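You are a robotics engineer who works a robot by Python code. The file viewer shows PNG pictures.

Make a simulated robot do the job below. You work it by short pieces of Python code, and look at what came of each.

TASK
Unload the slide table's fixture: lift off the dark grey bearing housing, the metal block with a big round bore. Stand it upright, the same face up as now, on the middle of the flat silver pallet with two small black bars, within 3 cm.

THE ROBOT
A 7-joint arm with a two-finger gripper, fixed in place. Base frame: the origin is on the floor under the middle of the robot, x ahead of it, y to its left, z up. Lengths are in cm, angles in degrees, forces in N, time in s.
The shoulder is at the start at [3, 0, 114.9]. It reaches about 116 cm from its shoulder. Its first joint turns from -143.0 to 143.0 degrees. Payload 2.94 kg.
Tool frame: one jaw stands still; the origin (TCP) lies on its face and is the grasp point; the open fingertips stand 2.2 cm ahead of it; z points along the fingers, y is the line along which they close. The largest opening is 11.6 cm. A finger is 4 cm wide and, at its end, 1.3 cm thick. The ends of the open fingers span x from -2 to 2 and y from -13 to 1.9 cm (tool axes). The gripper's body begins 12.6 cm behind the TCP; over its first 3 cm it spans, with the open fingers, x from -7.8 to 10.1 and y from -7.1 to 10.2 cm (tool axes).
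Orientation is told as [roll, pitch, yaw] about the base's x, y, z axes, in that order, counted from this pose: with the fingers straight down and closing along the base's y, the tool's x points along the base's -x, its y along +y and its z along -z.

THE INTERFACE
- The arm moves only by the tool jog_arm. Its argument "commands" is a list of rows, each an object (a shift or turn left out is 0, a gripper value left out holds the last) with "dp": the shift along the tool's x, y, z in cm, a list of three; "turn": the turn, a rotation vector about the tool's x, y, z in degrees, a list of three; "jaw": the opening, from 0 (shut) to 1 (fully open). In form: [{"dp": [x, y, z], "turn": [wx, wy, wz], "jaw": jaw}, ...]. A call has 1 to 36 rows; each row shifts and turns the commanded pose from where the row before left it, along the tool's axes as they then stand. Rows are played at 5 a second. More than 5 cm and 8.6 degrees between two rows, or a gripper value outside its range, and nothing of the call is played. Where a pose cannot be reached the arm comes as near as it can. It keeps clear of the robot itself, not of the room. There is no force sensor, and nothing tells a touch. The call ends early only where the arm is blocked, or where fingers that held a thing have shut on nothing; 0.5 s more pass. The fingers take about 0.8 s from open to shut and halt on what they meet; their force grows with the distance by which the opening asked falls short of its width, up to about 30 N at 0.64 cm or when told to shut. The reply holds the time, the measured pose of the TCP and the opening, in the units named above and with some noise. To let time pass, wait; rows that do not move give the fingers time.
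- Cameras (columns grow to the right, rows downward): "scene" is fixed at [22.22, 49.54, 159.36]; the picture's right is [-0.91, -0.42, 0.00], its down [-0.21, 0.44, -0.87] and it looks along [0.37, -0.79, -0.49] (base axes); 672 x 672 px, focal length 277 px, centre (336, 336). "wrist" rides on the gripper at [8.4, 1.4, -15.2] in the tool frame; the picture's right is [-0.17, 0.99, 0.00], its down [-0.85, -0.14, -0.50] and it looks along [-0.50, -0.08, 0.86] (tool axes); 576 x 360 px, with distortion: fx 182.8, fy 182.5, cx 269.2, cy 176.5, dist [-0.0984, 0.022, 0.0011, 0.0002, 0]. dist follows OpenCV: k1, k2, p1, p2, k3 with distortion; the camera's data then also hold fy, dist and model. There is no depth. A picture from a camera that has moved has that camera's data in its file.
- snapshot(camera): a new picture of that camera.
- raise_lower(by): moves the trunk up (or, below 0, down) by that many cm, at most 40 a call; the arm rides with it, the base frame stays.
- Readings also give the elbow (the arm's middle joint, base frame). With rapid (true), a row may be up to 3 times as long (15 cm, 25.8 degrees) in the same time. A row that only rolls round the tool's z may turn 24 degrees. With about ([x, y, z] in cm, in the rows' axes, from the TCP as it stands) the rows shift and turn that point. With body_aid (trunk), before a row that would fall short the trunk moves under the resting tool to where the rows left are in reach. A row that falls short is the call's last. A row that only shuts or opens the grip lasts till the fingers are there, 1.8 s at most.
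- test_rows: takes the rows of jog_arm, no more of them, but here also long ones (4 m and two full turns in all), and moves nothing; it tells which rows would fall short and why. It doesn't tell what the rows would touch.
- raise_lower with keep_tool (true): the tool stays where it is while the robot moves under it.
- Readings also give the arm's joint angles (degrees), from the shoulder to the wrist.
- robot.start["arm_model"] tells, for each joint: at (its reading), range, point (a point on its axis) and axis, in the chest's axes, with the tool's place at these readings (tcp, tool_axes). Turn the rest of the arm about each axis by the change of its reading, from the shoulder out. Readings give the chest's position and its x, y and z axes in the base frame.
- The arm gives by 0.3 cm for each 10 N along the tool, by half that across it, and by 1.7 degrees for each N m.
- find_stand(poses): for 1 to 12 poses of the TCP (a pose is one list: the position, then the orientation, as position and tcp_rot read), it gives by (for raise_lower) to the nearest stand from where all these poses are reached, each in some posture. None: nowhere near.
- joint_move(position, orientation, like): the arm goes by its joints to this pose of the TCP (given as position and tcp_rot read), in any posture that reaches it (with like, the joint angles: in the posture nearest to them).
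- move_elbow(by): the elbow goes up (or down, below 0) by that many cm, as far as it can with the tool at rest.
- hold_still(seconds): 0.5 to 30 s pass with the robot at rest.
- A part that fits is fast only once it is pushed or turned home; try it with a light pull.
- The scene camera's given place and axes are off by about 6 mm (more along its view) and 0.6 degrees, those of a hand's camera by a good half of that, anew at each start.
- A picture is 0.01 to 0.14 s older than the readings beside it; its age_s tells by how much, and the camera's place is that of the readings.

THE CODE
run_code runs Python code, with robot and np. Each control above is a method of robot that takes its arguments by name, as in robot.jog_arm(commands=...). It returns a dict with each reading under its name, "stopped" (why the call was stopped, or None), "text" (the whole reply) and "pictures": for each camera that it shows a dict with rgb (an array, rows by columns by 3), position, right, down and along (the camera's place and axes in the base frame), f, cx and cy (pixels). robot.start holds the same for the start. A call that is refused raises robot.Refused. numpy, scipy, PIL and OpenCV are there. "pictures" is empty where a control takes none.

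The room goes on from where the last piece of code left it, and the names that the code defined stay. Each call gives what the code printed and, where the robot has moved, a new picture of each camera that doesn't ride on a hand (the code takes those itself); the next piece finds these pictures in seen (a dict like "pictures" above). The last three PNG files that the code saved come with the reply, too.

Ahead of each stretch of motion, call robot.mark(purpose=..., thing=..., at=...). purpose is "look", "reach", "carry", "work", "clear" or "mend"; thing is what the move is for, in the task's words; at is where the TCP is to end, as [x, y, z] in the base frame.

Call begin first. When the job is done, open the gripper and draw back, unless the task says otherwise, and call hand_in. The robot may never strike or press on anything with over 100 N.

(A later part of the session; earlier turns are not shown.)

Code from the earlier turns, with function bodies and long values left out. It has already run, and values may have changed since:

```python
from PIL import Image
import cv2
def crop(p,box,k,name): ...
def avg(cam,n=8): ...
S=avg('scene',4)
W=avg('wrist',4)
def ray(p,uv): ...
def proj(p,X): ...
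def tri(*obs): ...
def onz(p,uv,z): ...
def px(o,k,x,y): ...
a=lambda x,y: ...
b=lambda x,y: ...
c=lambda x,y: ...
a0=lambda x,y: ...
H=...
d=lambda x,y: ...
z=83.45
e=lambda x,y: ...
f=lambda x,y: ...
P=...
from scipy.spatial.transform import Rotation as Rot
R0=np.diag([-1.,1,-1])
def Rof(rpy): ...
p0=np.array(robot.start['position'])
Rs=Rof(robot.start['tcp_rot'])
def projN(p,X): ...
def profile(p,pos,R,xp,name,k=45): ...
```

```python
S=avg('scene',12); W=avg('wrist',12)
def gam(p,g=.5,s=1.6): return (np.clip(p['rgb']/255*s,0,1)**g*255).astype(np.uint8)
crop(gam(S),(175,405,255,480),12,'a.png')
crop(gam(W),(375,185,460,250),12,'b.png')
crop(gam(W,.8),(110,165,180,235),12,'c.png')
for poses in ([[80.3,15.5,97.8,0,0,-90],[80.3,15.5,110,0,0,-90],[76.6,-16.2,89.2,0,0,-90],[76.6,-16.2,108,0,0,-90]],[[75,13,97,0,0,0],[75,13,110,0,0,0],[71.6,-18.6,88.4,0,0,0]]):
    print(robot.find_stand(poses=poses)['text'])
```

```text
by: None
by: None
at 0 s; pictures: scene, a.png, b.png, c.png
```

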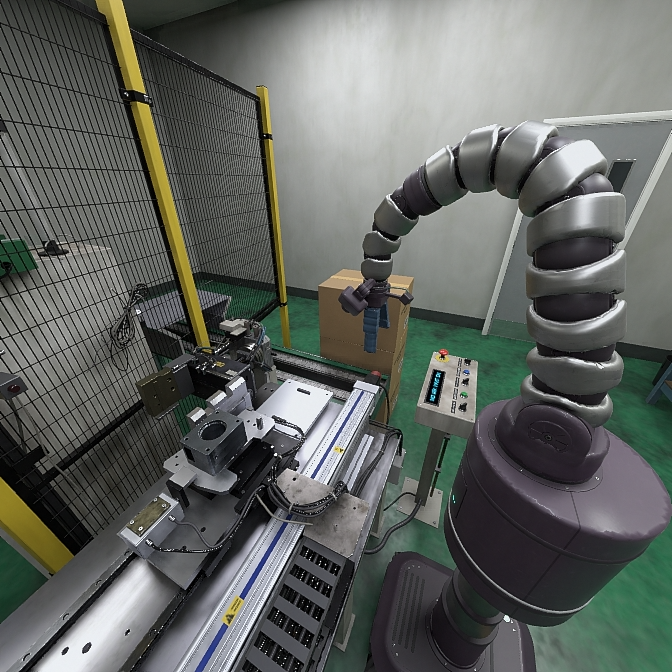

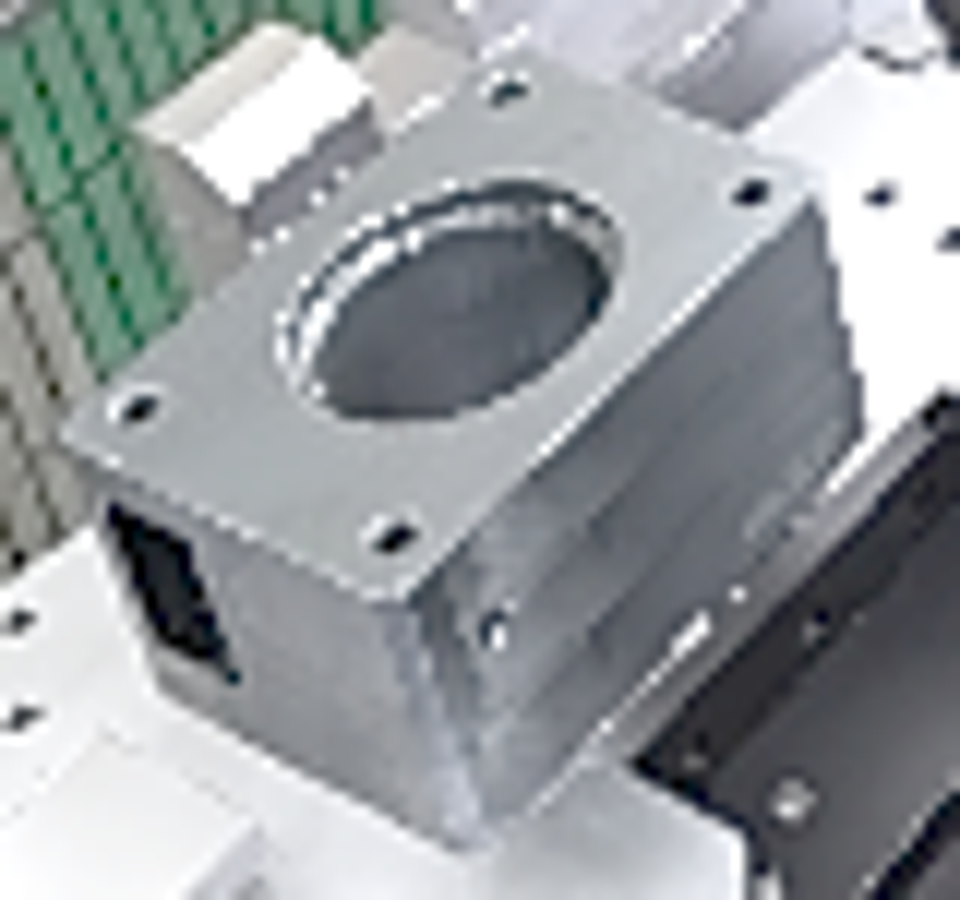

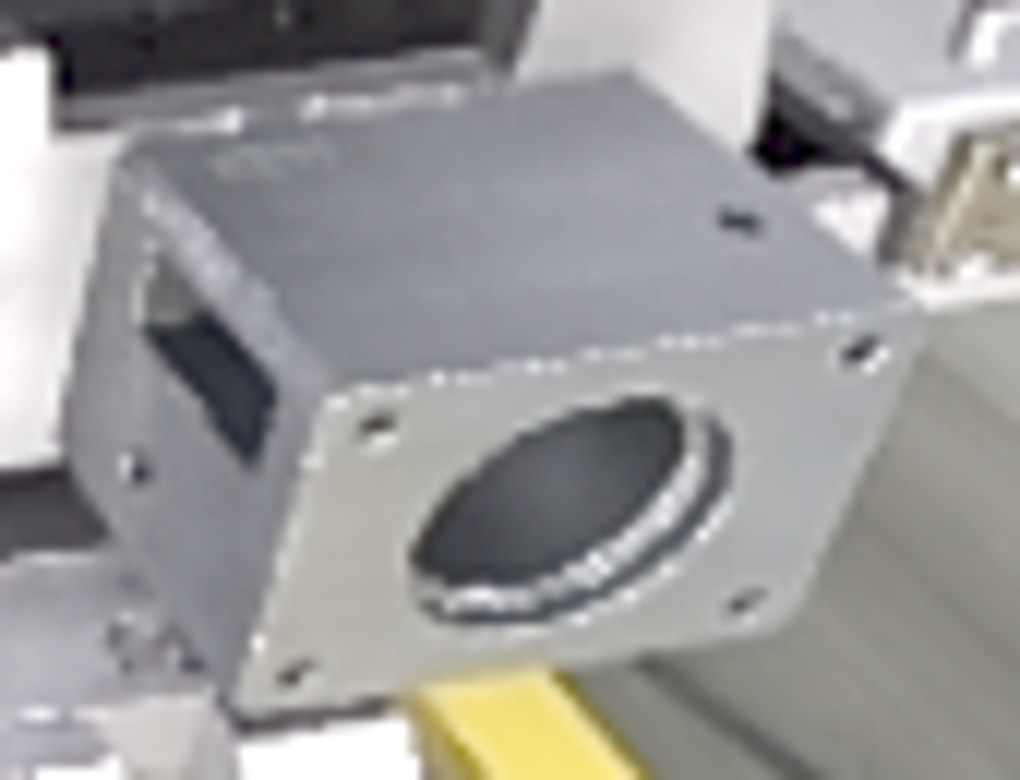

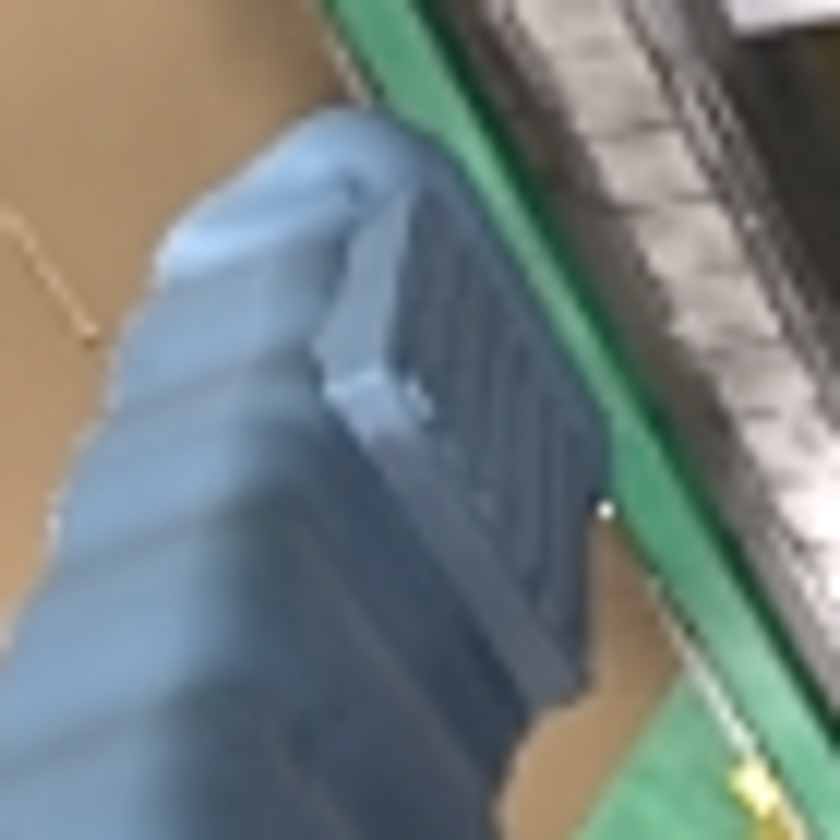

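```python
import time
t=time.time()
for P in [[80.3,15.5,97.8,0,0,-90],[75,13,97,0,0,0],[75,13,110,0,0,0],[70,15.5,97.8,0,0,90],[70,15.5,108,0,0,90],[71.6,-18.6,88.4,0,0,0],[66.6,-16.2,89.2,0,0,90],[72.6,15.5,97,0,0,-90],[72.6,15.5,107,0,0,-90],[69.2,-16.2,88.4,0,0,-90],[75,13,97,0,-15,0],[75,13,107,0,-15,0]]:
    print(P,robot.find_stand(poses=[P])['text'])
print(time.time()-t)
def state():
    r=robot.snapshot(camera='wrist'); return r
r=state(); print(r['text'])
def torow(p,R,p2,R2): return {'dp':(R.T@(np.array(p2)-p)).tolist(),'turn':Rot.from_matrix(R.T@R2).as_rotvec(degrees=True).tolist()}
for P in [[80.3,15.5,105,0,0,-90],[70,15.5,105,0,0,90],[75,14,105,0,0,0]]:
    print(P,robot.test_rows(commands=[torow(p0,Rs,P[:3],Rof(P[3:])),{'dp':[0,0,7.5]}])['text'])
```

```text
[80.3, 15.5, 97.8, 0, 0, -90] by: None
[75, 13, 97, 0, 0, 0] by: 0.0
[75, 13, 110, 0, 0, 0] by: 10.0
[70, 15.5, 97.8, 0, 0, 90] by: 0.0
[70, 15.5, 108, 0, 0, 90] by: 0.0
[71.6, -18.6, 88.4, 0, 0, 0] by: 0.0
[66.6, -16.2, 89.2, 0, 0, 90] by: 0.0
[72.6, 15.5, 97, 0, 0, -90] by: 0.0
[72.6, 15.5, 107, 0, 0, -90] by: 10.0
[69.2, -16.2, 88.4, 0, 0, -90] by: 0.0
[75, 13, 97, 0, -15, 0] by: 0.0
[75, 13, 107, 0, -15, 0] by: 0.0
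2.0168521404266357
taken
[80.3, 15.5, 105, 0, 0, -90] would fall short: row 1, 2 (row 1: joint 6 at its end (1 is at the shoulder); short by 7.5 cm and 13.0 degrees; no clear posture reaches the last pose from here; it does with the tool turned by [11.0, -11.0, 0.0] degrees about the base axes; with body_aid the robot looks for a place from which the rows are in reach)
[70, 15.5, 105, 0, 0, 90] every row is in reach
[75, 14, 105, 0, 0, 0] would fall short: row 1 (row 1: the arm can't take that pose from this posture; short by 0.5 cm and 0.0 degrees; another posture of the arm reaches the last pose; with body_aid the robot looks for a place from which the rows are in reach)
at 0 s; pictures: scene
```

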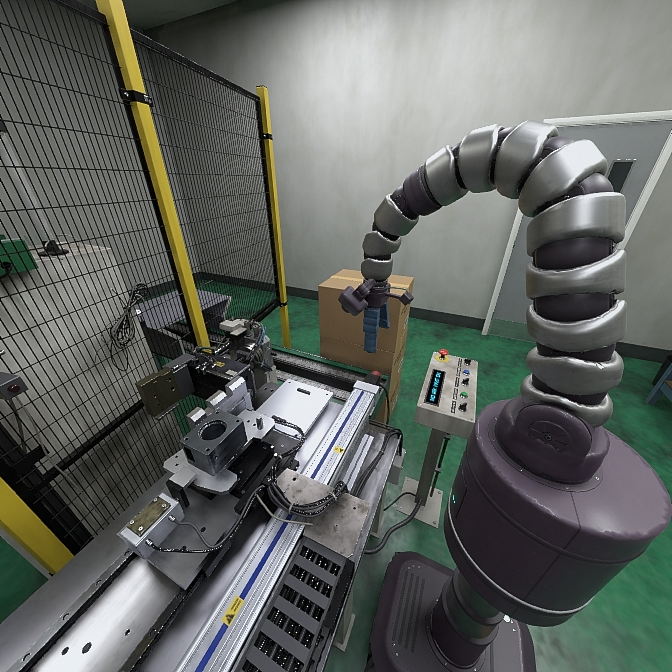

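```python
g=lambda x,y:px((110,165),12,x,y)
def toolray(p,uv,pos,R):
    o,d=ray(p,uv); return R.T@(o-pos),R.T@d
def sym(u1,u2):
    o,d1=toolray(W,u1,p0,Rs);_,d2=toolray(W,u2,p0,Rs);M=np.diag([-1,1,1])
    t=np.linalg.lstsq(np.c_[d1,-M@d2],M@o-o,rcond=None)[0]; return (o+t[0]*d1).round(2),(o+t[1]*d2).round(2)
print('tip',sym(g(415,190),g(608,440)));print('root',sym(g(385,372),g(582,685)))
for q in [(415,190),(385,372),(340,108),(260,155),(160,255),(110,380)]:
    o,d_=toolray(W,g(*q),p0,Rs); print(q,[(o+d_*(xp-o[0])/d_[0]).round(2) for xp in (1.6,2,2.3)])
R90=Rof([0,0,90])
def rows_from(p,R,way):
    rows=[]
    for q,Q in way: rows.append(torow(p,R,q,Q)); p,R=np.array(q,float),Q
    return rows
for h in (106,108,110):
    way=[([69.4,15.5,h],R90),([69.7,15.5,97.8],R90),([69.7,15.5,h],R90),([66.6,-16.2,h],R90),([66.6,-16.2,89],R90),([66,-16.2,106],R90)]
    print(h,robot.test_rows(commands=rows_from(p0,Rs,way))['text'])
```

```text
tip (array([  1.44, -12.44,  -0.25]), array([-1.430e+00, -1.218e+01, -1.000e-02]))
root (array([  1.5 , -10.61,  -3.31]), array([ -1.5, -10.6,  -3.3]))
(415, 190) [array([  1.6 , -12.11,  -0.6 ]), array([  2.  , -11.3 ,  -1.47]), array([  2.3 , -10.7 ,  -2.12])]
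(385, 372) [array([  1.6 , -10.43,  -3.48]), array([ 2.  , -9.72, -4.18]), array([ 2.3 , -9.19, -4.7 ])]
(340, 108) [array([  1.6 , -14.28,   1.42]), array([  2.  , -13.34,   0.44]), array([  2.3 , -12.64,  -0.3 ])]
(260, 155) [array([  1.6 , -14.58,   0.66]), array([  2.  , -13.62,  -0.28]), array([  2.3 , -12.91,  -0.99])]
(160, 255) [array([  1.6 , -14.28,  -1.04]), array([  2.  , -13.34,  -1.88]), array([  2.3 , -12.64,  -2.51])]
(110, 380) [array([  1.6 , -13.15,  -3.01]), array([  2.  , -12.28,  -3.74]), array([  2.3 , -11.63,  -4.28])]
106 every row is in reach
108 every row is in reach
110 every row is in reach
at 0 s; pictures: scene
```

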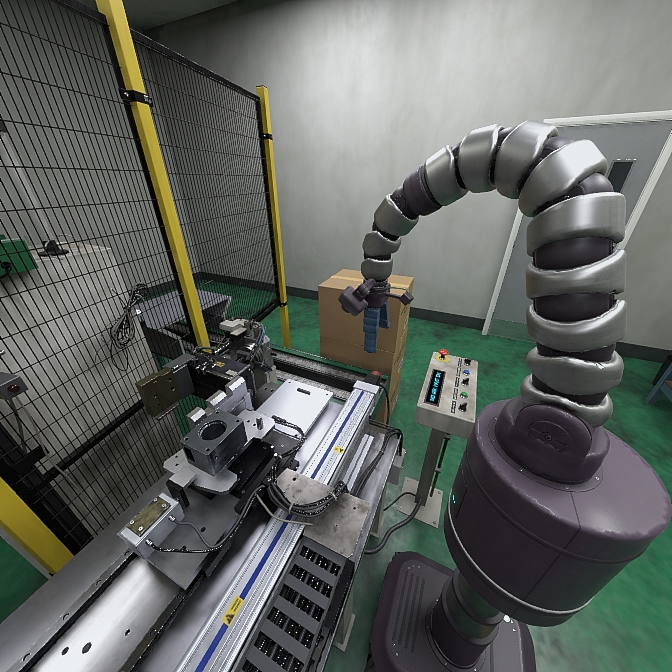

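```python
from scipy.spatial.transform import Slerp
def line(p,R,q,Q,n):
    sl=Slerp([0,1],Rot.from_matrix([R,Q])); s=(1-np.cos(np.pi*np.arange(1,n+1)/n))/2
    return [(np.array(p)+(np.array(q)-p)*t,sl(min(t,1)).as_matrix()) for t in s]
rs=[robot.snapshot(camera='wrist') for _ in range(1)]
goal=np.array([69.4,15.5,106.])
rows=rows_from(p0,Rs,line(p0,Rs,goal,R90,18))
t=robot.test_rows(commands=rows)['text'];print(t)
if 'every row' in t:
    robot.mark(purpose='reach',thing='dark grey bearing housing',at=[69.9,15.5,98.5])
    r=robot.jog_arm(commands=rows);print(r['text'])
    W1=avg('wrist',6);S1=avg('scene',4)
    crop(W1,(0,0,576,360),2,'a.png'); crop(S1,(140,300,320,500),5,'b.png')
```

```text
every row is in reach
clock: 4.6
position: [69.21, 15.65, 106.12]
tcp_rot: [0.1, -0.1, 90.0]
finger_gap: 11.6
joint angles: [-24.3, 22.5, 7.7, 7.4, -5.8, 27.3, -79.2]
elbow: [47.8, 11.64, 144.59]
joints allow a turn about the tool's z of: [260.0, -100.0]
trunk travel left (down, up): [-32.7, 16.3]
chest position: [0.16, 0.1, 123.27]
chest axes: [[1.0, 0.0, -0.0023], [0.0, 1.0, -0.0007], [0.0023, 0.0007, 1.0]]
at 5 s; pictures: scene, a.png, b.png
```

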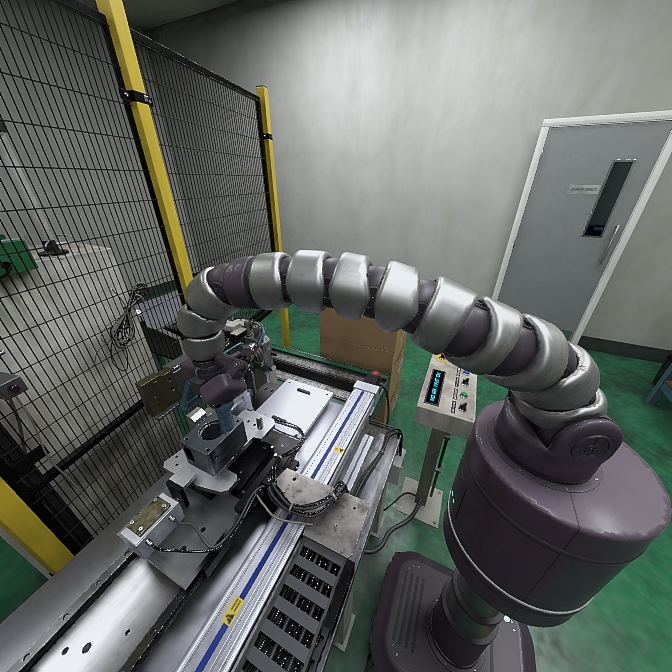

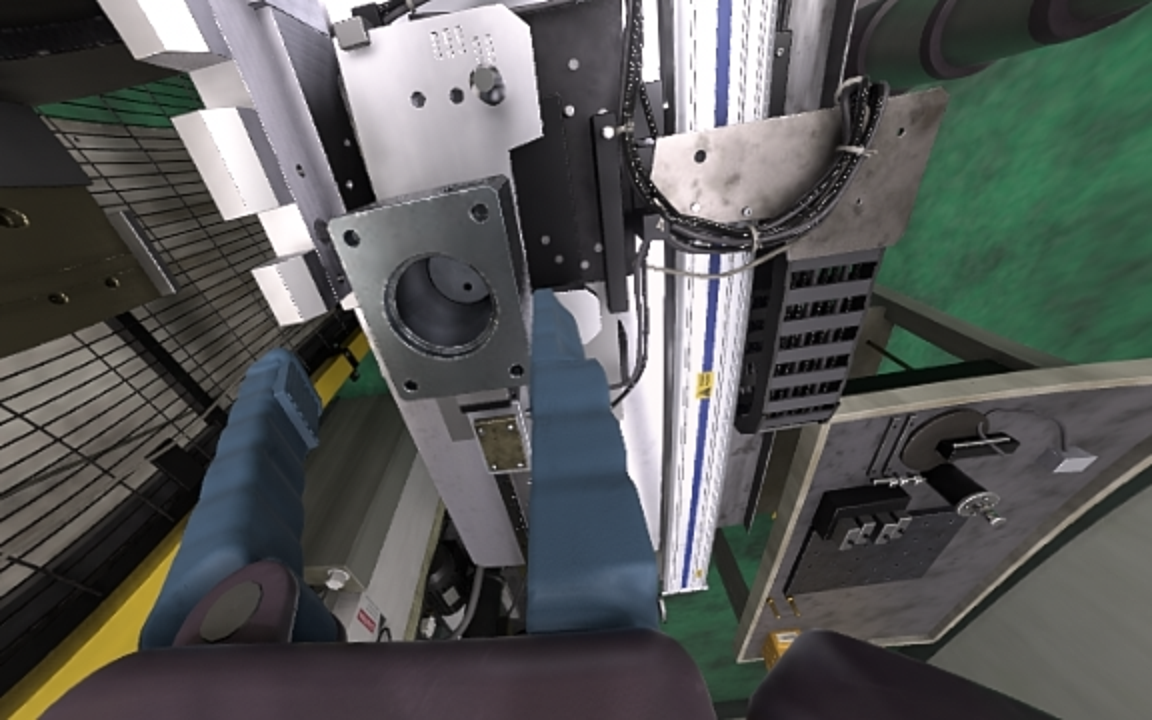

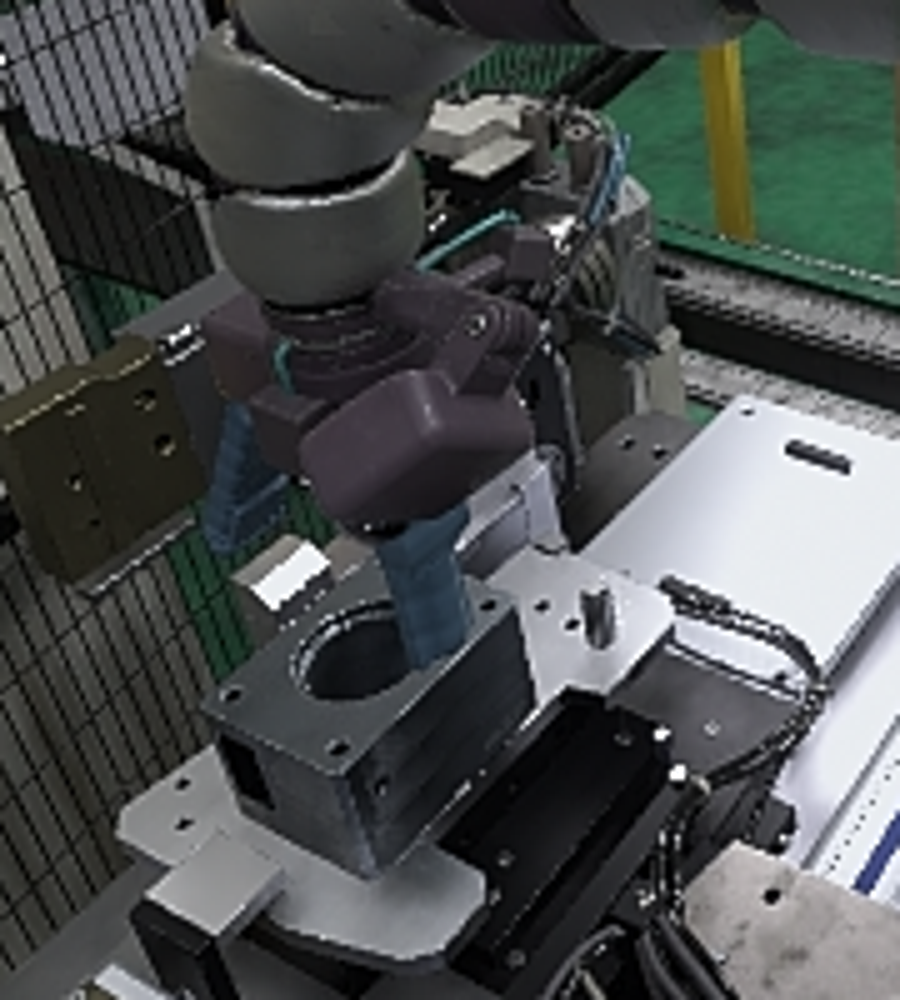

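```python
crop(W1,(115,75,285,215),7,'a.png')
def blob(p,uv,rad=4):
    im=p['rgb'].astype(float).mean(2);u,v=uv
    for _ in range(3):
        ys,xs=np.mgrid[int(round(v))-rad:int(round(v))+rad+1,int(round(u))-rad:int(round(u))+rad+1]
        q=im[ys,xs];bg=np.median(np.r_[q[0],q[-1],q[:,0],q[:,-1]]);w=np.clip(bg*.85-q,0,None);u,v=(w*xs).sum()/w.sum(),(w*ys).sum()/w.sum()
    return u,v
H1={'near -y':(239.5,105.5),'near +y':(257.8,185),'far +y':(205,192.5),'far -y':(175.5,118.5)}
for k in H1:
    uv=blob(W1,H1[k],5); print(k,np.round(uv,2),'W+W1',tri((W,H[k][1]),(W1,uv)),'S+W1',tri((S,H[k][0]),(W1,uv)),onz(W1,uv,100.3))
print(W1['position'],W['position'])
```

```text
near -y [239.53 105.36] W+W1 (array([ 71.24,  10.02, 100.36]), [0.31, 0.31]) S+W1 (array([71.57,  9.88, 99.94]), [0.07, 0.07]) [ 71.45   9.78 100.3 ]
near +y [258.13 184.6 ] W+W1 (array([ 71.38,  20.62, 100.17]), [0.23, 0.23]) S+W1 (array([71.59, 20.58, 99.96]), [0.09, 0.09]) [ 71.45  20.31 100.3 ]
far +y [205.13 192.32] W+W1 (array([ 79.18,  20.71, 100.05]), [0.24, 0.24]) S+W1 (array([ 79.34,  20.52, 100.03]), [0.04, 0.04]) [ 79.15  20.33 100.3 ]
far -y [175.15 118.82] W+W1 (array([ 78.94,   9.99, 100.37]), [0.27, 0.27]) S+W1 (array([79.45,  9.87, 99.84]), [0.01, 0.01]) [ 79.2    9.81 100.3 ]
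[ 67.73   7.2  121.33] [ 35.47 -17.75 131.65]
at 5 s; pictures: a.png
```

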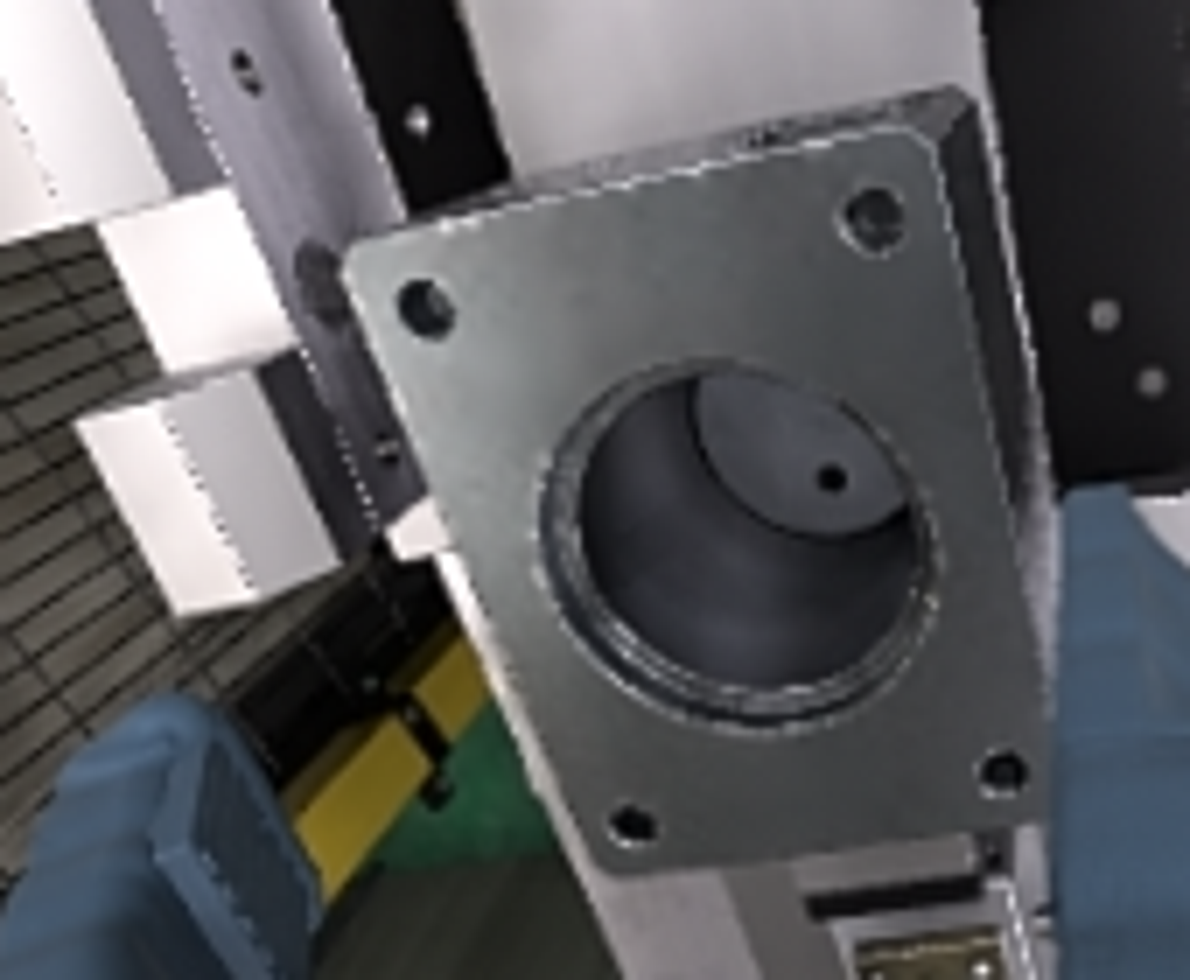

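```python
from scipy.optimize import least_squares
h=lambda x,y:px((115,75),7,x,y); w2=lambda x,y:px((0,0),2,x,y); s1=lambda x,y:px((140,300),5,x,y); s0=lambda x,y:px((352,295),16,x,y)
def corr(p,e):
    q=dict(p);C=np.c_[p['right'],p['down'],p['along']];q['position']=p['position']+C@e[:3]
    C2=C@Rot.from_rotvec(e[3:],degrees=True).as_matrix();q['right'],q['down'],q['along']=C2.T;return q
views={'S':S,'W':W,'W1':W1}
OBS={k:{'S':H[k][0],'W':H[k][1]} for k in H}
for k,q in {'near -y':(873,218),'near +y':(1003,773),'far +y':(634,826),'far -y':(426,311)}.items(): OBS[k]['W1']=h(*q)
OBS['pin']={'S':a(1068,212),'W':b(88,472),'W1':w2(484,77)}
OBS['platehole']={'S':a(940,255),'W':c(1057,588),'W1':w2(418,99)}
OBS['brackethole']={'S':a0(772,695),'W':w2(772.5,266.5),'W1':w2(700,156)}
OBS['brackethole2']={'S':a0(1073,840),'W':w2(839,128),'W1':w2(861,202)}
OBS.pop('brackethole2')
OBS['t3+low']={'S':e(517,977),'W':f(1112,282),'W1':h(340,565)}
OBS['t3-low']={'S':e(607,905),'W':f(1002,298),'W1':h(255,372)}
OBS['pal near']={'S':d(984,353),'W':c(180,306)}
OBS['pal far']={'S':d(533,209),'W':c(266,648)}
p1=np.array(r['position']);R1=Rof(r['tcp_rot'])
def BA():
    keys=list(OBS);X0=np.concatenate([tri(*[(views[v],uv) for v,uv in OBS[k].items()])[0] for k in keys])
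    wv=[v for v in views if v!='S']
    def V(x): return {v:(corr(p,x[:6]) if v=='S' else corr(p,x[6:12]+x[12+6*wv.index(v):18+6*wv.index(v)])) for v,p in views.items()}
    n=12+6*len(wv)
    def res(x):
        vs=V(x);o=list(x[:6]/[.5,.5,.8,.5,.5,.5])+list(x[6:12]/[.25,.25,.4,.3,.3,.3])+list(x[12:n]/.06)
        for i,k in enumerate(keys):
            for v,uv in OBS[k].items(): o+=list((proj(vs[v],x[n+3*i:n+3+3*i])-uv)/.4)
        # fixed finger: face edge in wrist view, tip in scene views
        for uv in [h(1063,500),h(1055,800)]:
            oo,dd=toolray(vs['W1'],uv,p1,R1);o.append((oo+dd*(2-oo[0])/dd[0])[1]/.15)
        o+=list((proj(vs['S'],p0+Rs@[0,.9,2.2])-s0(280,912))/1.2)
        o+=list((proj(vs['S'],p1+R1@[0,.9,2.2])-s1(447,652))/1.2)
        return o
    s=least_squares(res,np.r_[np.zeros(n),X0]);print('cost',s.cost,s.x[:12].round(2))
    for i,k in enumerate(keys):print(k,s.x[n+3*i:n+3+3*i].round(2))
    return V(s.x),s.x,{k:s.x[n+3*i:n+3+3*i] for i,k in enumerate(keys)}
vs,xx,PT=BA()
zt=np.mean([PT[k][2] for k in H]);print('centre',np.mean([PT[k] for k in H],0))
print('near edge',[onz(vs['W1'],h(*q),zt) for q in [(942,175),(1005,500),(1047,720)]])
print('far edge',[onz(vs['W1'],h(*q),zt) for q in [(342,275),(425,490),(590,860)]])
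print('ends',[onz(vs['W1'],h(*q),zt) for q in [(445,222),(880,127),(620,877),(950,838)]])
for z in (92,93,94,95): print(z,onz(vs['W1'],h(832,479),z),[onz(vs['W1'],h(*q),z) for q in [(692,400),(760,512),(850,537)]])
print('bore',[onz(vs['W1'],h(*q),zt-.7) for q in [(582,515),(765,685),(920,560)]])
print('bottom',tri((vs['S'],a(545,900)),(vs['W'],b(752,255))),tri((vs['S'],a(925,497)),(vs['W'],b(262,322)),(vs['W1'],h(977,103))))
```

```text
cost 5.898685952996217 [-0.2   0.1   0.72  0.13 -0.16 -0.12 -0.12  0.16  0.26 -0.19  0.03  0.13]
near -y [ 71.59  10.09 100.37]
near +y [ 71.66  20.56 100.35]
far +y [ 79.24  20.52 100.38]
far -y [ 79.24  10.09 100.32]
pin [70.32  3.27 96.08]
platehole [75.51  2.95 91.86]
brackethole [53.96 10.28 85.9 ]
t3+low [83.69 14.57 98.96]
t3-low [83.63 10.66 98.91]
pal near [ 63.1  -27.88  83.38]
pal far [ 81.31 -27.96  83.26]
centre [ 75.4324255   15.31683959 100.3543311 ]
near edge [array([ 70.41,   9.66, 100.35]), array([ 70.5 ,  15.06, 100.35]), array([ 70.59,  19.53, 100.35])]
far edge [array([ 80.38,   9.27, 100.35]), array([ 80.5 ,  13.04, 100.35]), array([ 80.46,  21.22, 100.35])]
ends [array([ 78.35,   8.84, 100.35]), array([ 71.19,   8.81, 100.35]), array([ 80.  ,  21.74, 100.35]), array([ 73.01,  21.9 , 100.35])]
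92 [75.54 16.86 92.  ] [array([78.28, 14.38, 92.  ]), array([77.5 , 17.37, 92.  ]), array([75.49, 18.4 , 92.  ])]
93 [75.27 16.54 93.  ] [array([77.92, 14.14, 93.  ]), array([77.17, 17.03, 93.  ]), array([75.23, 18.02, 93.  ])]
94 [75.01 16.22 94.  ] [array([77.57, 13.9 , 94.  ]), array([76.84, 16.69, 94.  ]), array([74.97, 17.65, 94.  ])]
95 [74.75 15.9  95.  ] [array([77.21, 13.66, 95.  ]), array([76.51, 16.35, 95.  ]), array([74.71, 17.27, 95.  ])]
bore [array([78.21, 14.23, 99.65]), array([75.92, 18.23, 99.65]), array([72.35, 16.19, 99.65])]
bottom (array([70.54, 21.41, 92.1 ]), [0.02, 0.02]) (array([70.39,  9.37, 92.01]), [0.07, 0.08, 0.12])
at 5 s; pictures: none, as the robot has not moved
```

```python
from scipy.interpolate import PchipInterpolator
def curve(pts,n):
    pts=np.array(pts,float);L=np.r_[0,np.cumsum(np.linalg.norm(np.diff(pts,axis=0),axis=1))]
    s=(1-np.cos(np.pi*np.arange(1,n+1)/n))/2*L[-1];return PchipInterpolator(L,pts)(s)
pts=curve([p1,[69.95,15.3,102.6],[70.33,15.3,98.5]],8)
rows=rows_from(p1,R90,[(q,R90) for q in pts])
for q in rows:q['jaw']=0.96
robot.mark(purpose='reach',thing='dark grey bearing housing',at=[70.33,15.3,98.5])
r=robot.jog_arm(commands=rows);print(r['text'])
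W2=avg('wrist',2);crop(W2,(0,0,576,360),2,'a.png')
if r['stopped'] is None and np.linalg.norm(np.array(r['position'])-pts[-1])<.35:
    r=robot.jog_arm(commands=[{'jaw':0}]);print(r['text'])
W3=avg('wrist',4);S3=avg('scene',4)
crop(W3,(0,0,576,360),2,'b.png'); crop(S3,(140,300,320,500),5,'c.png')
```

```text
clock: 6.6
position: [70.24, 15.37, 98.53]
tcp_rot: [0.1, -0.1, 90.0]
finger_gap: 11.09
joint angles: [-23.2, 25.3, 7.4, 6.9, -3.7, 25.3, -80.2]
elbow: [49.51, 11.86, 138.66]
joints allow a turn about the tool's z of: [260.0, -100.0]
trunk travel left (down, up): [-32.7, 16.3]
chest position: [0.16, 0.11, 123.27]
chest axes: [[1.0, 0.0, -0.0023], [0.0, 1.0, -0.0007], [0.0023, 0.0007, 1.0]]
clock: 7.7
position: [70.25, 15.36, 98.61]
tcp_rot: [0.2, 0.0, 89.9]
finger_gap: 10.67
joint angles: [-23.3, 25.3, 7.4, 6.9, -3.7, 25.3, -80.0]
elbow: [49.84, 12.1, 138.72]
joints allow a turn about the tool's z of: [260.0, -100.0]
trunk travel left (down, up): [-32.7, 16.3]
chest position: [0.16, 0.1, 123.27]
chest axes: [[1.0, 0.0, -0.0023], [0.0, 1.0, -0.0007], [0.0023, 0.0007, 1.0]]
at 8 s; pictures: scene, a.png, b.png, c.png
```

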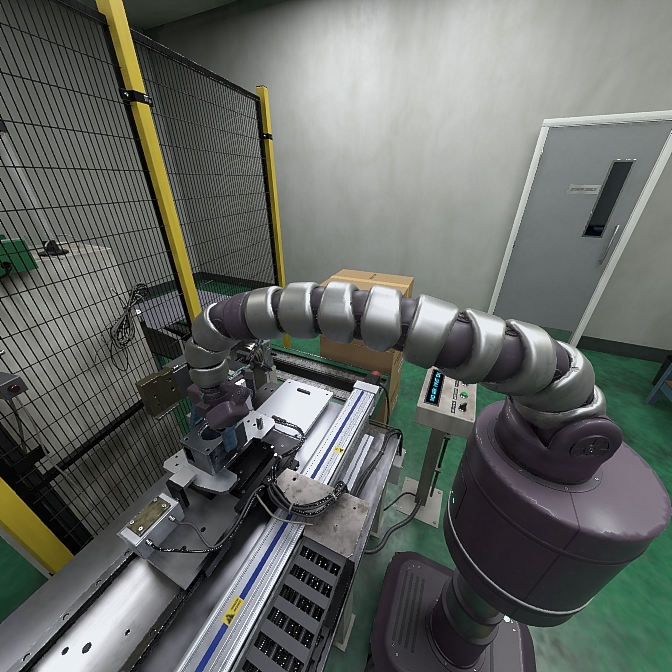

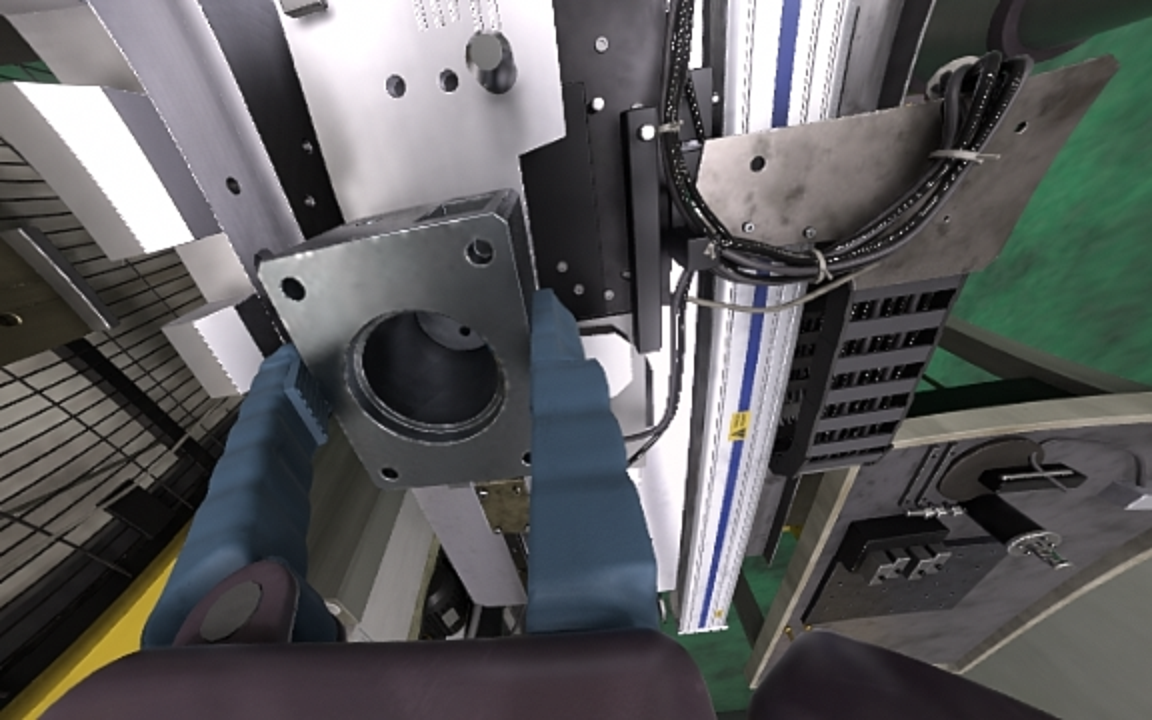

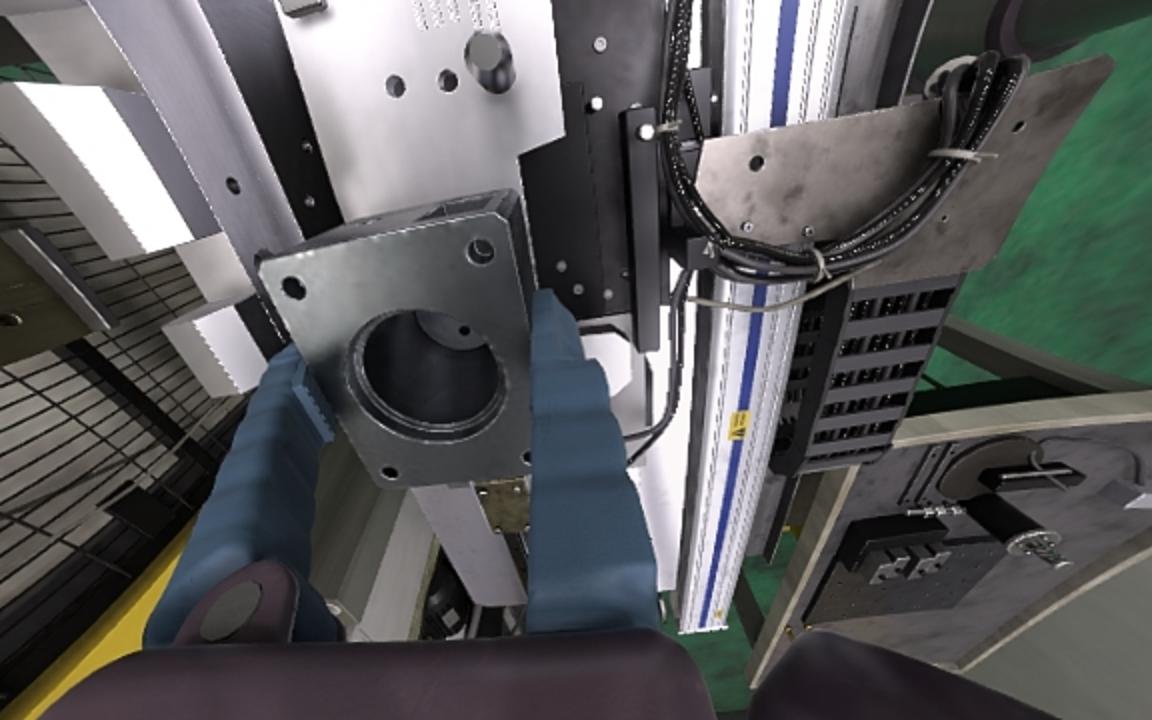

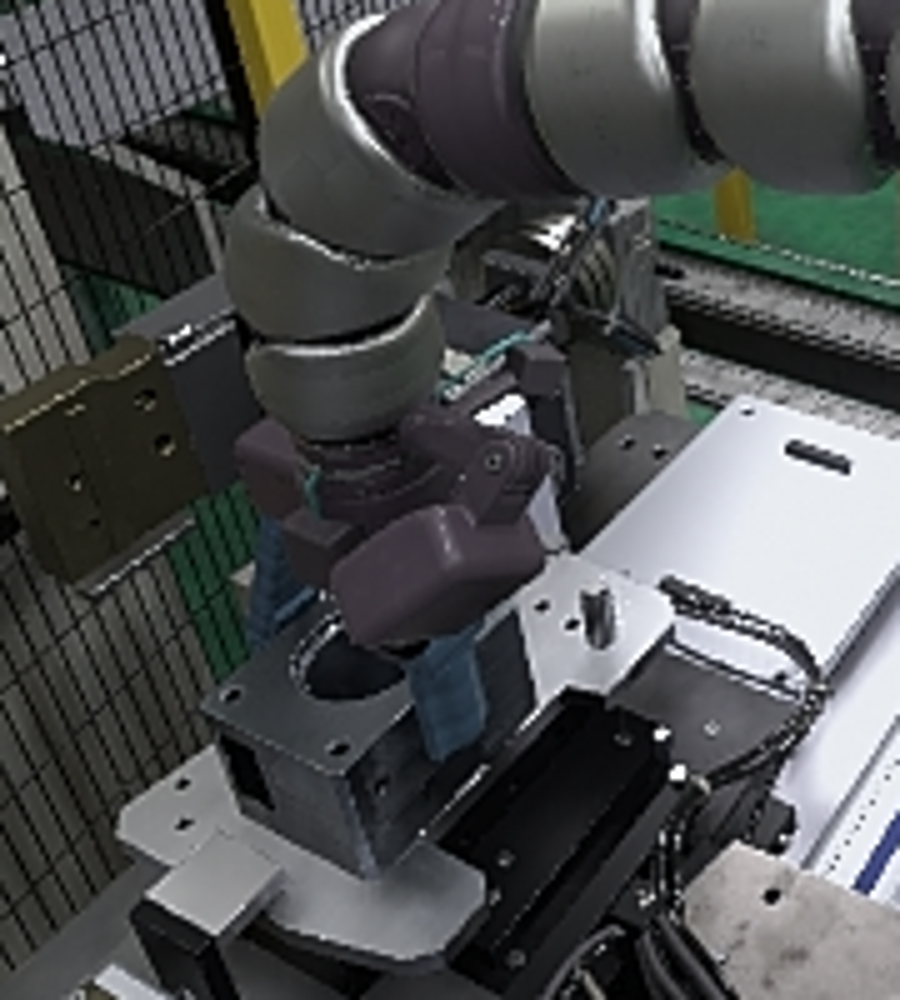

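```python
pg=np.array(r['position'])
cmd=np.array([70.33,15.3,98.5])
robot.mark(purpose='carry',thing='dark grey bearing housing',at=[66.8,-16.3,90.0])
pts=curve([cmd,cmd+[0,0,2.2]],4)
r=robot.jog_arm(commands=rows_from(cmd,R90,[(q,R90) for q in pts]));cmd=pts[-1];print(r['text'])
W4=avg('wrist',4);S4=avg('scene',4)
crop(W3,(115,85,295,255),6,'a.png');crop(W4,(115,85,295,255),6,'b.png'); crop(S4,(160,370,280,490),8,'c.png')
```

```text
clock: 9.1
position: [70.31, 15.49, 100.37]
tcp_rot: [0.3, 0.2, 89.9]
finger_gap: 9.99
joint angles: [-22.9, 24.7, 7.0, 6.9, -4.0, 26.0, -79.7]
elbow: [49.51, 11.52, 139.82]
joints allow a turn about the tool's z of: [260.0, -100.0]
trunk travel left (down, up): [-32.7, 16.3]
chest position: [0.46, 0.11, 123.15]
chest axes: [[1.0, -0.0001, -0.0032], [0.0001, 1.0, -0.0008], [0.0032, 0.0008, 1.0]]
at 9 s; pictures: scene, a.png, b.png, c.png
```

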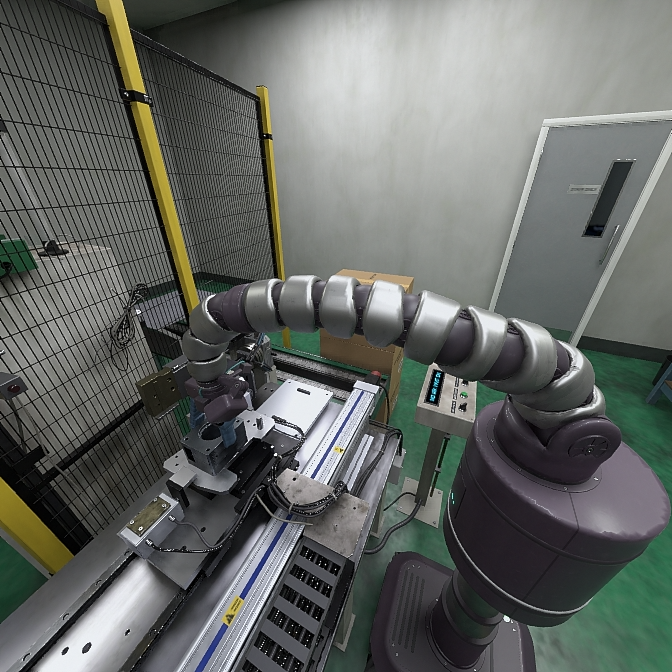

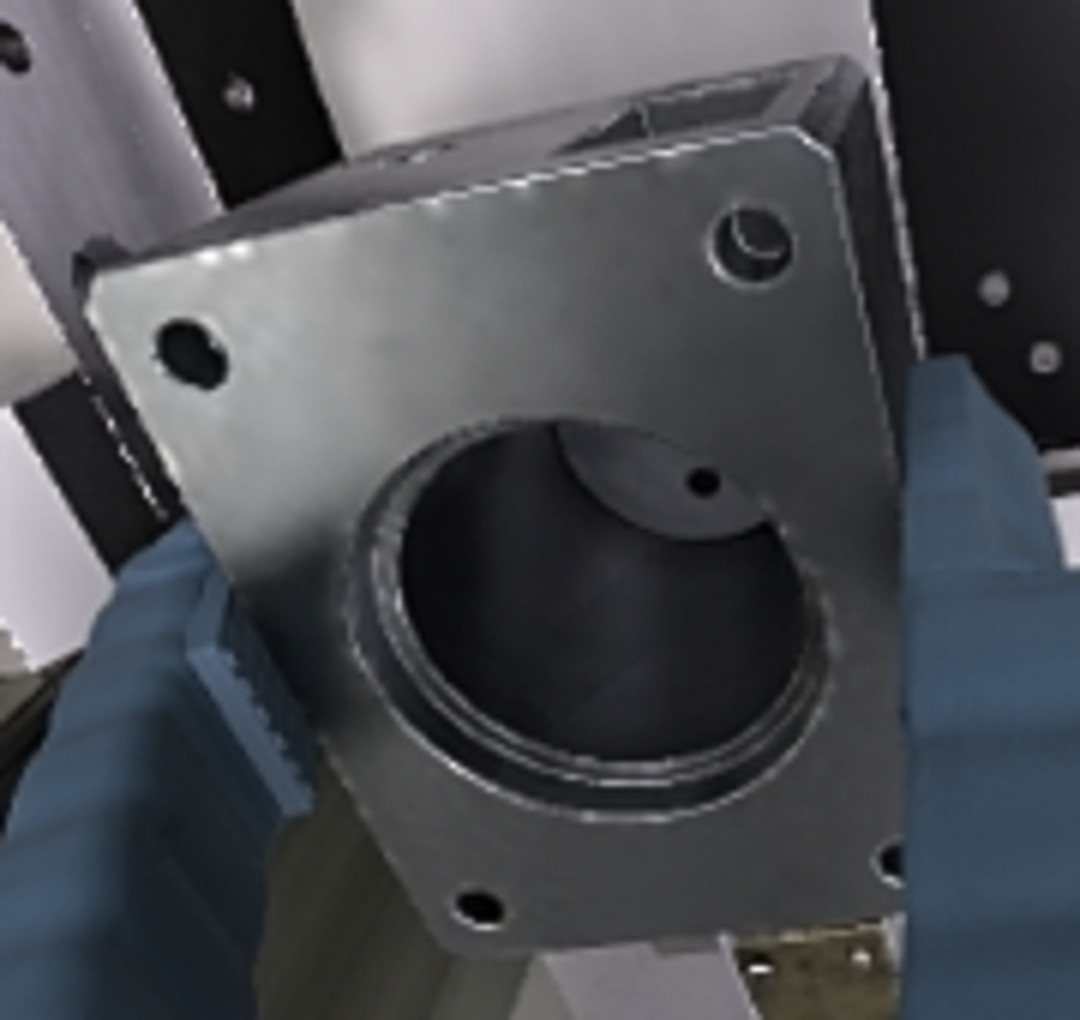

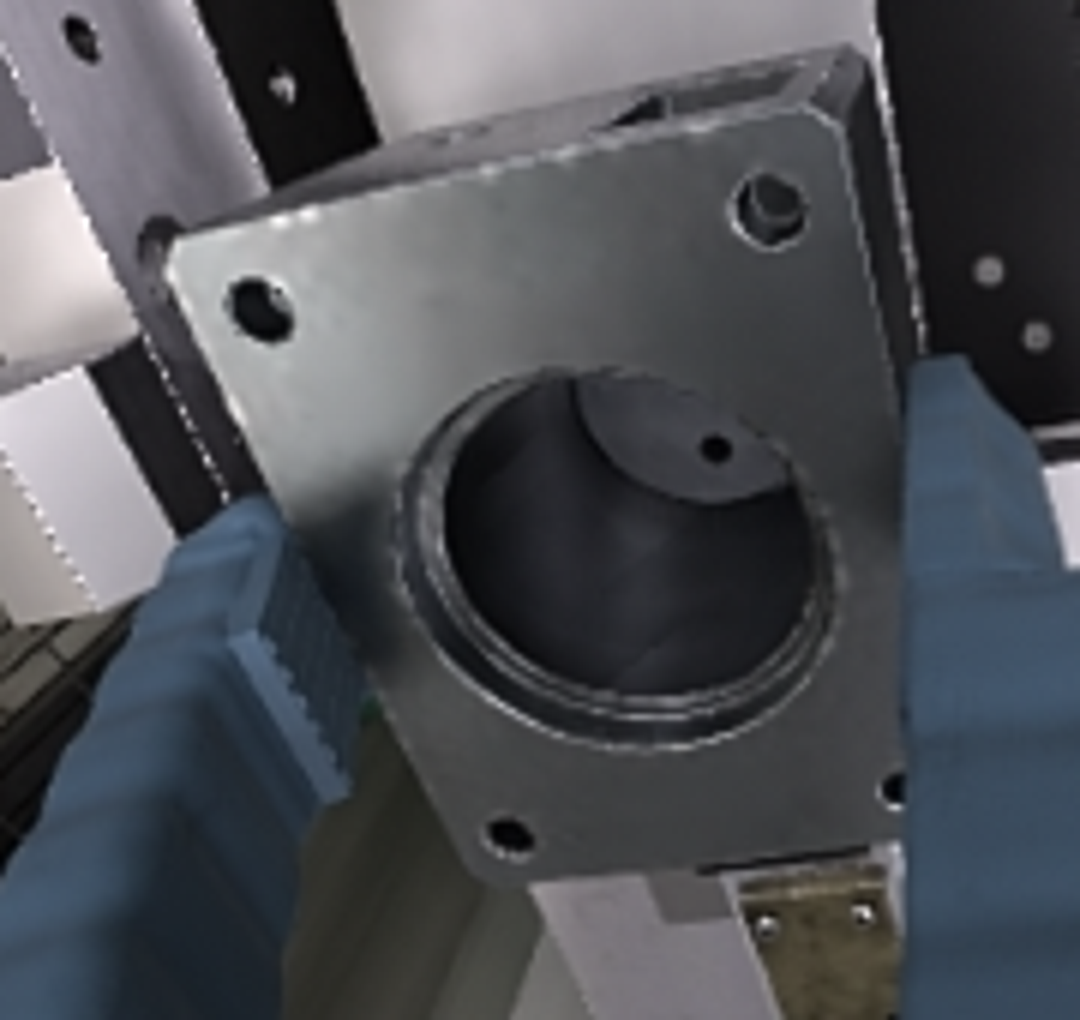

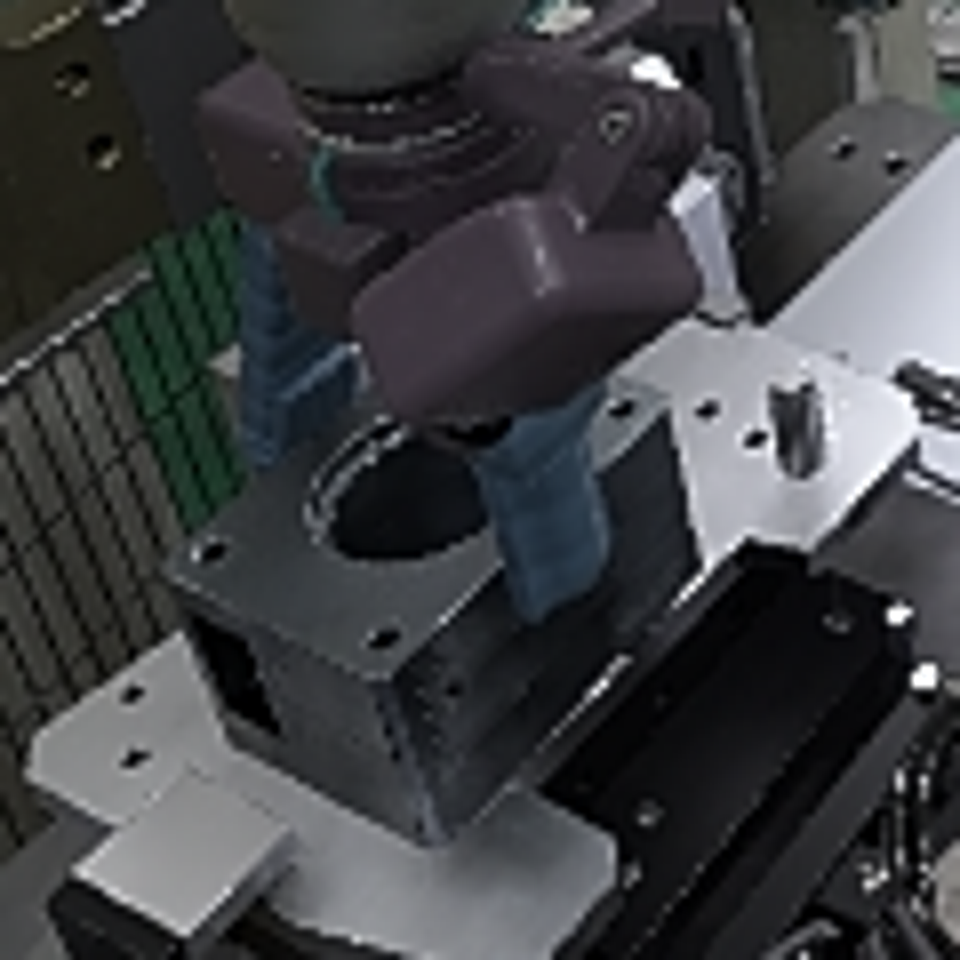

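```python
def shift(A,B,box):
    x0,y0,x1,y1=box
    a_=cv2.cvtColor(A['rgb'],cv2.COLOR_RGB2GRAY).astype('f4');b_=cv2.cvtColor(B['rgb'],cv2.COLOR_RGB2GRAY).astype('f4')
    M=np.array([[1,0,x0],[0,1,y0]],'f4')
    cc,M=cv2.findTransformECC(a_[y0:y1,x0:x1],b_,M,cv2.MOTION_TRANSLATION,(3,200,1e-6),None,1);return (M[:,2]-(x0,y0)).round(2),round(cc,3)
for nm,B in (('S1',S1),('S3',S3),('S4',S4)):
    print(nm,'near hole',shift(S,B,(202,445,214,458)),'far hole',shift(S,B,(182,436,192,443)),'bottom',shift(S,B,(200,464,222,480)),'ref',shift(S,B,(165,452,184,470)))
k6=lambda x,y:px((115,85),6,x,y)
ew=xx[6:12]
for nm,V,qs in (('W3',W3,[(753,245),(192,352),(481,907)]),('W4',W4,[(769,209),(260,309),(510,835)])):
    print(nm,V['position'],[onz(corr(V,ew),k6(*q),zt) for q in qs])
p4=np.array(r['position']);R4=Rof(r['tcp_rot'])
profile(corr(W4,ew),p4,R4,1.5,'a.png')
crop(S,(160,370,280,490),8,'b.png')
crop(gam(W4,.8),(130,155,190,225),14,'c.png')
```

```text
S1 near hole (array([-0.01,  0.01]), 0.992) far hole (array([ 0.04, -0.01]), 0.986) bottom (array([-0.02, -0.02]), 0.996) ref (array([ 0.01, -0.01]), 1.0)
S3 near hole (array([-0.01,  0.07]), 0.961) far hole (array([0.01, 0.02]), 0.954) bottom (array([-0.05,  0.01]), 0.981) ref (array([ 0.  , -0.01]), 1.0)
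S4 near hole (array([ 0.03, -0.02]), 0.928) far hole (array([ 0.04, -0.06]), 0.91) bottom (array([ 0.11, -0.05]), 0.977) ref (array([ 0.01, -0.01]), 1.0)
W3 [ 68.89   6.93 113.75] [array([ 71.69,  10.17, 100.35]), array([ 79.36,  10.11, 100.35]), array([ 79.41,  20.64, 100.35])]
W4 [ 68.96   6.85 115.45] [array([ 71.7 ,  10.01, 100.35]), array([ 79.3 ,   9.96, 100.35]), array([ 79.34,  20.37, 100.35])]
at 9 s; pictures: a.png, b.png, c.png
```

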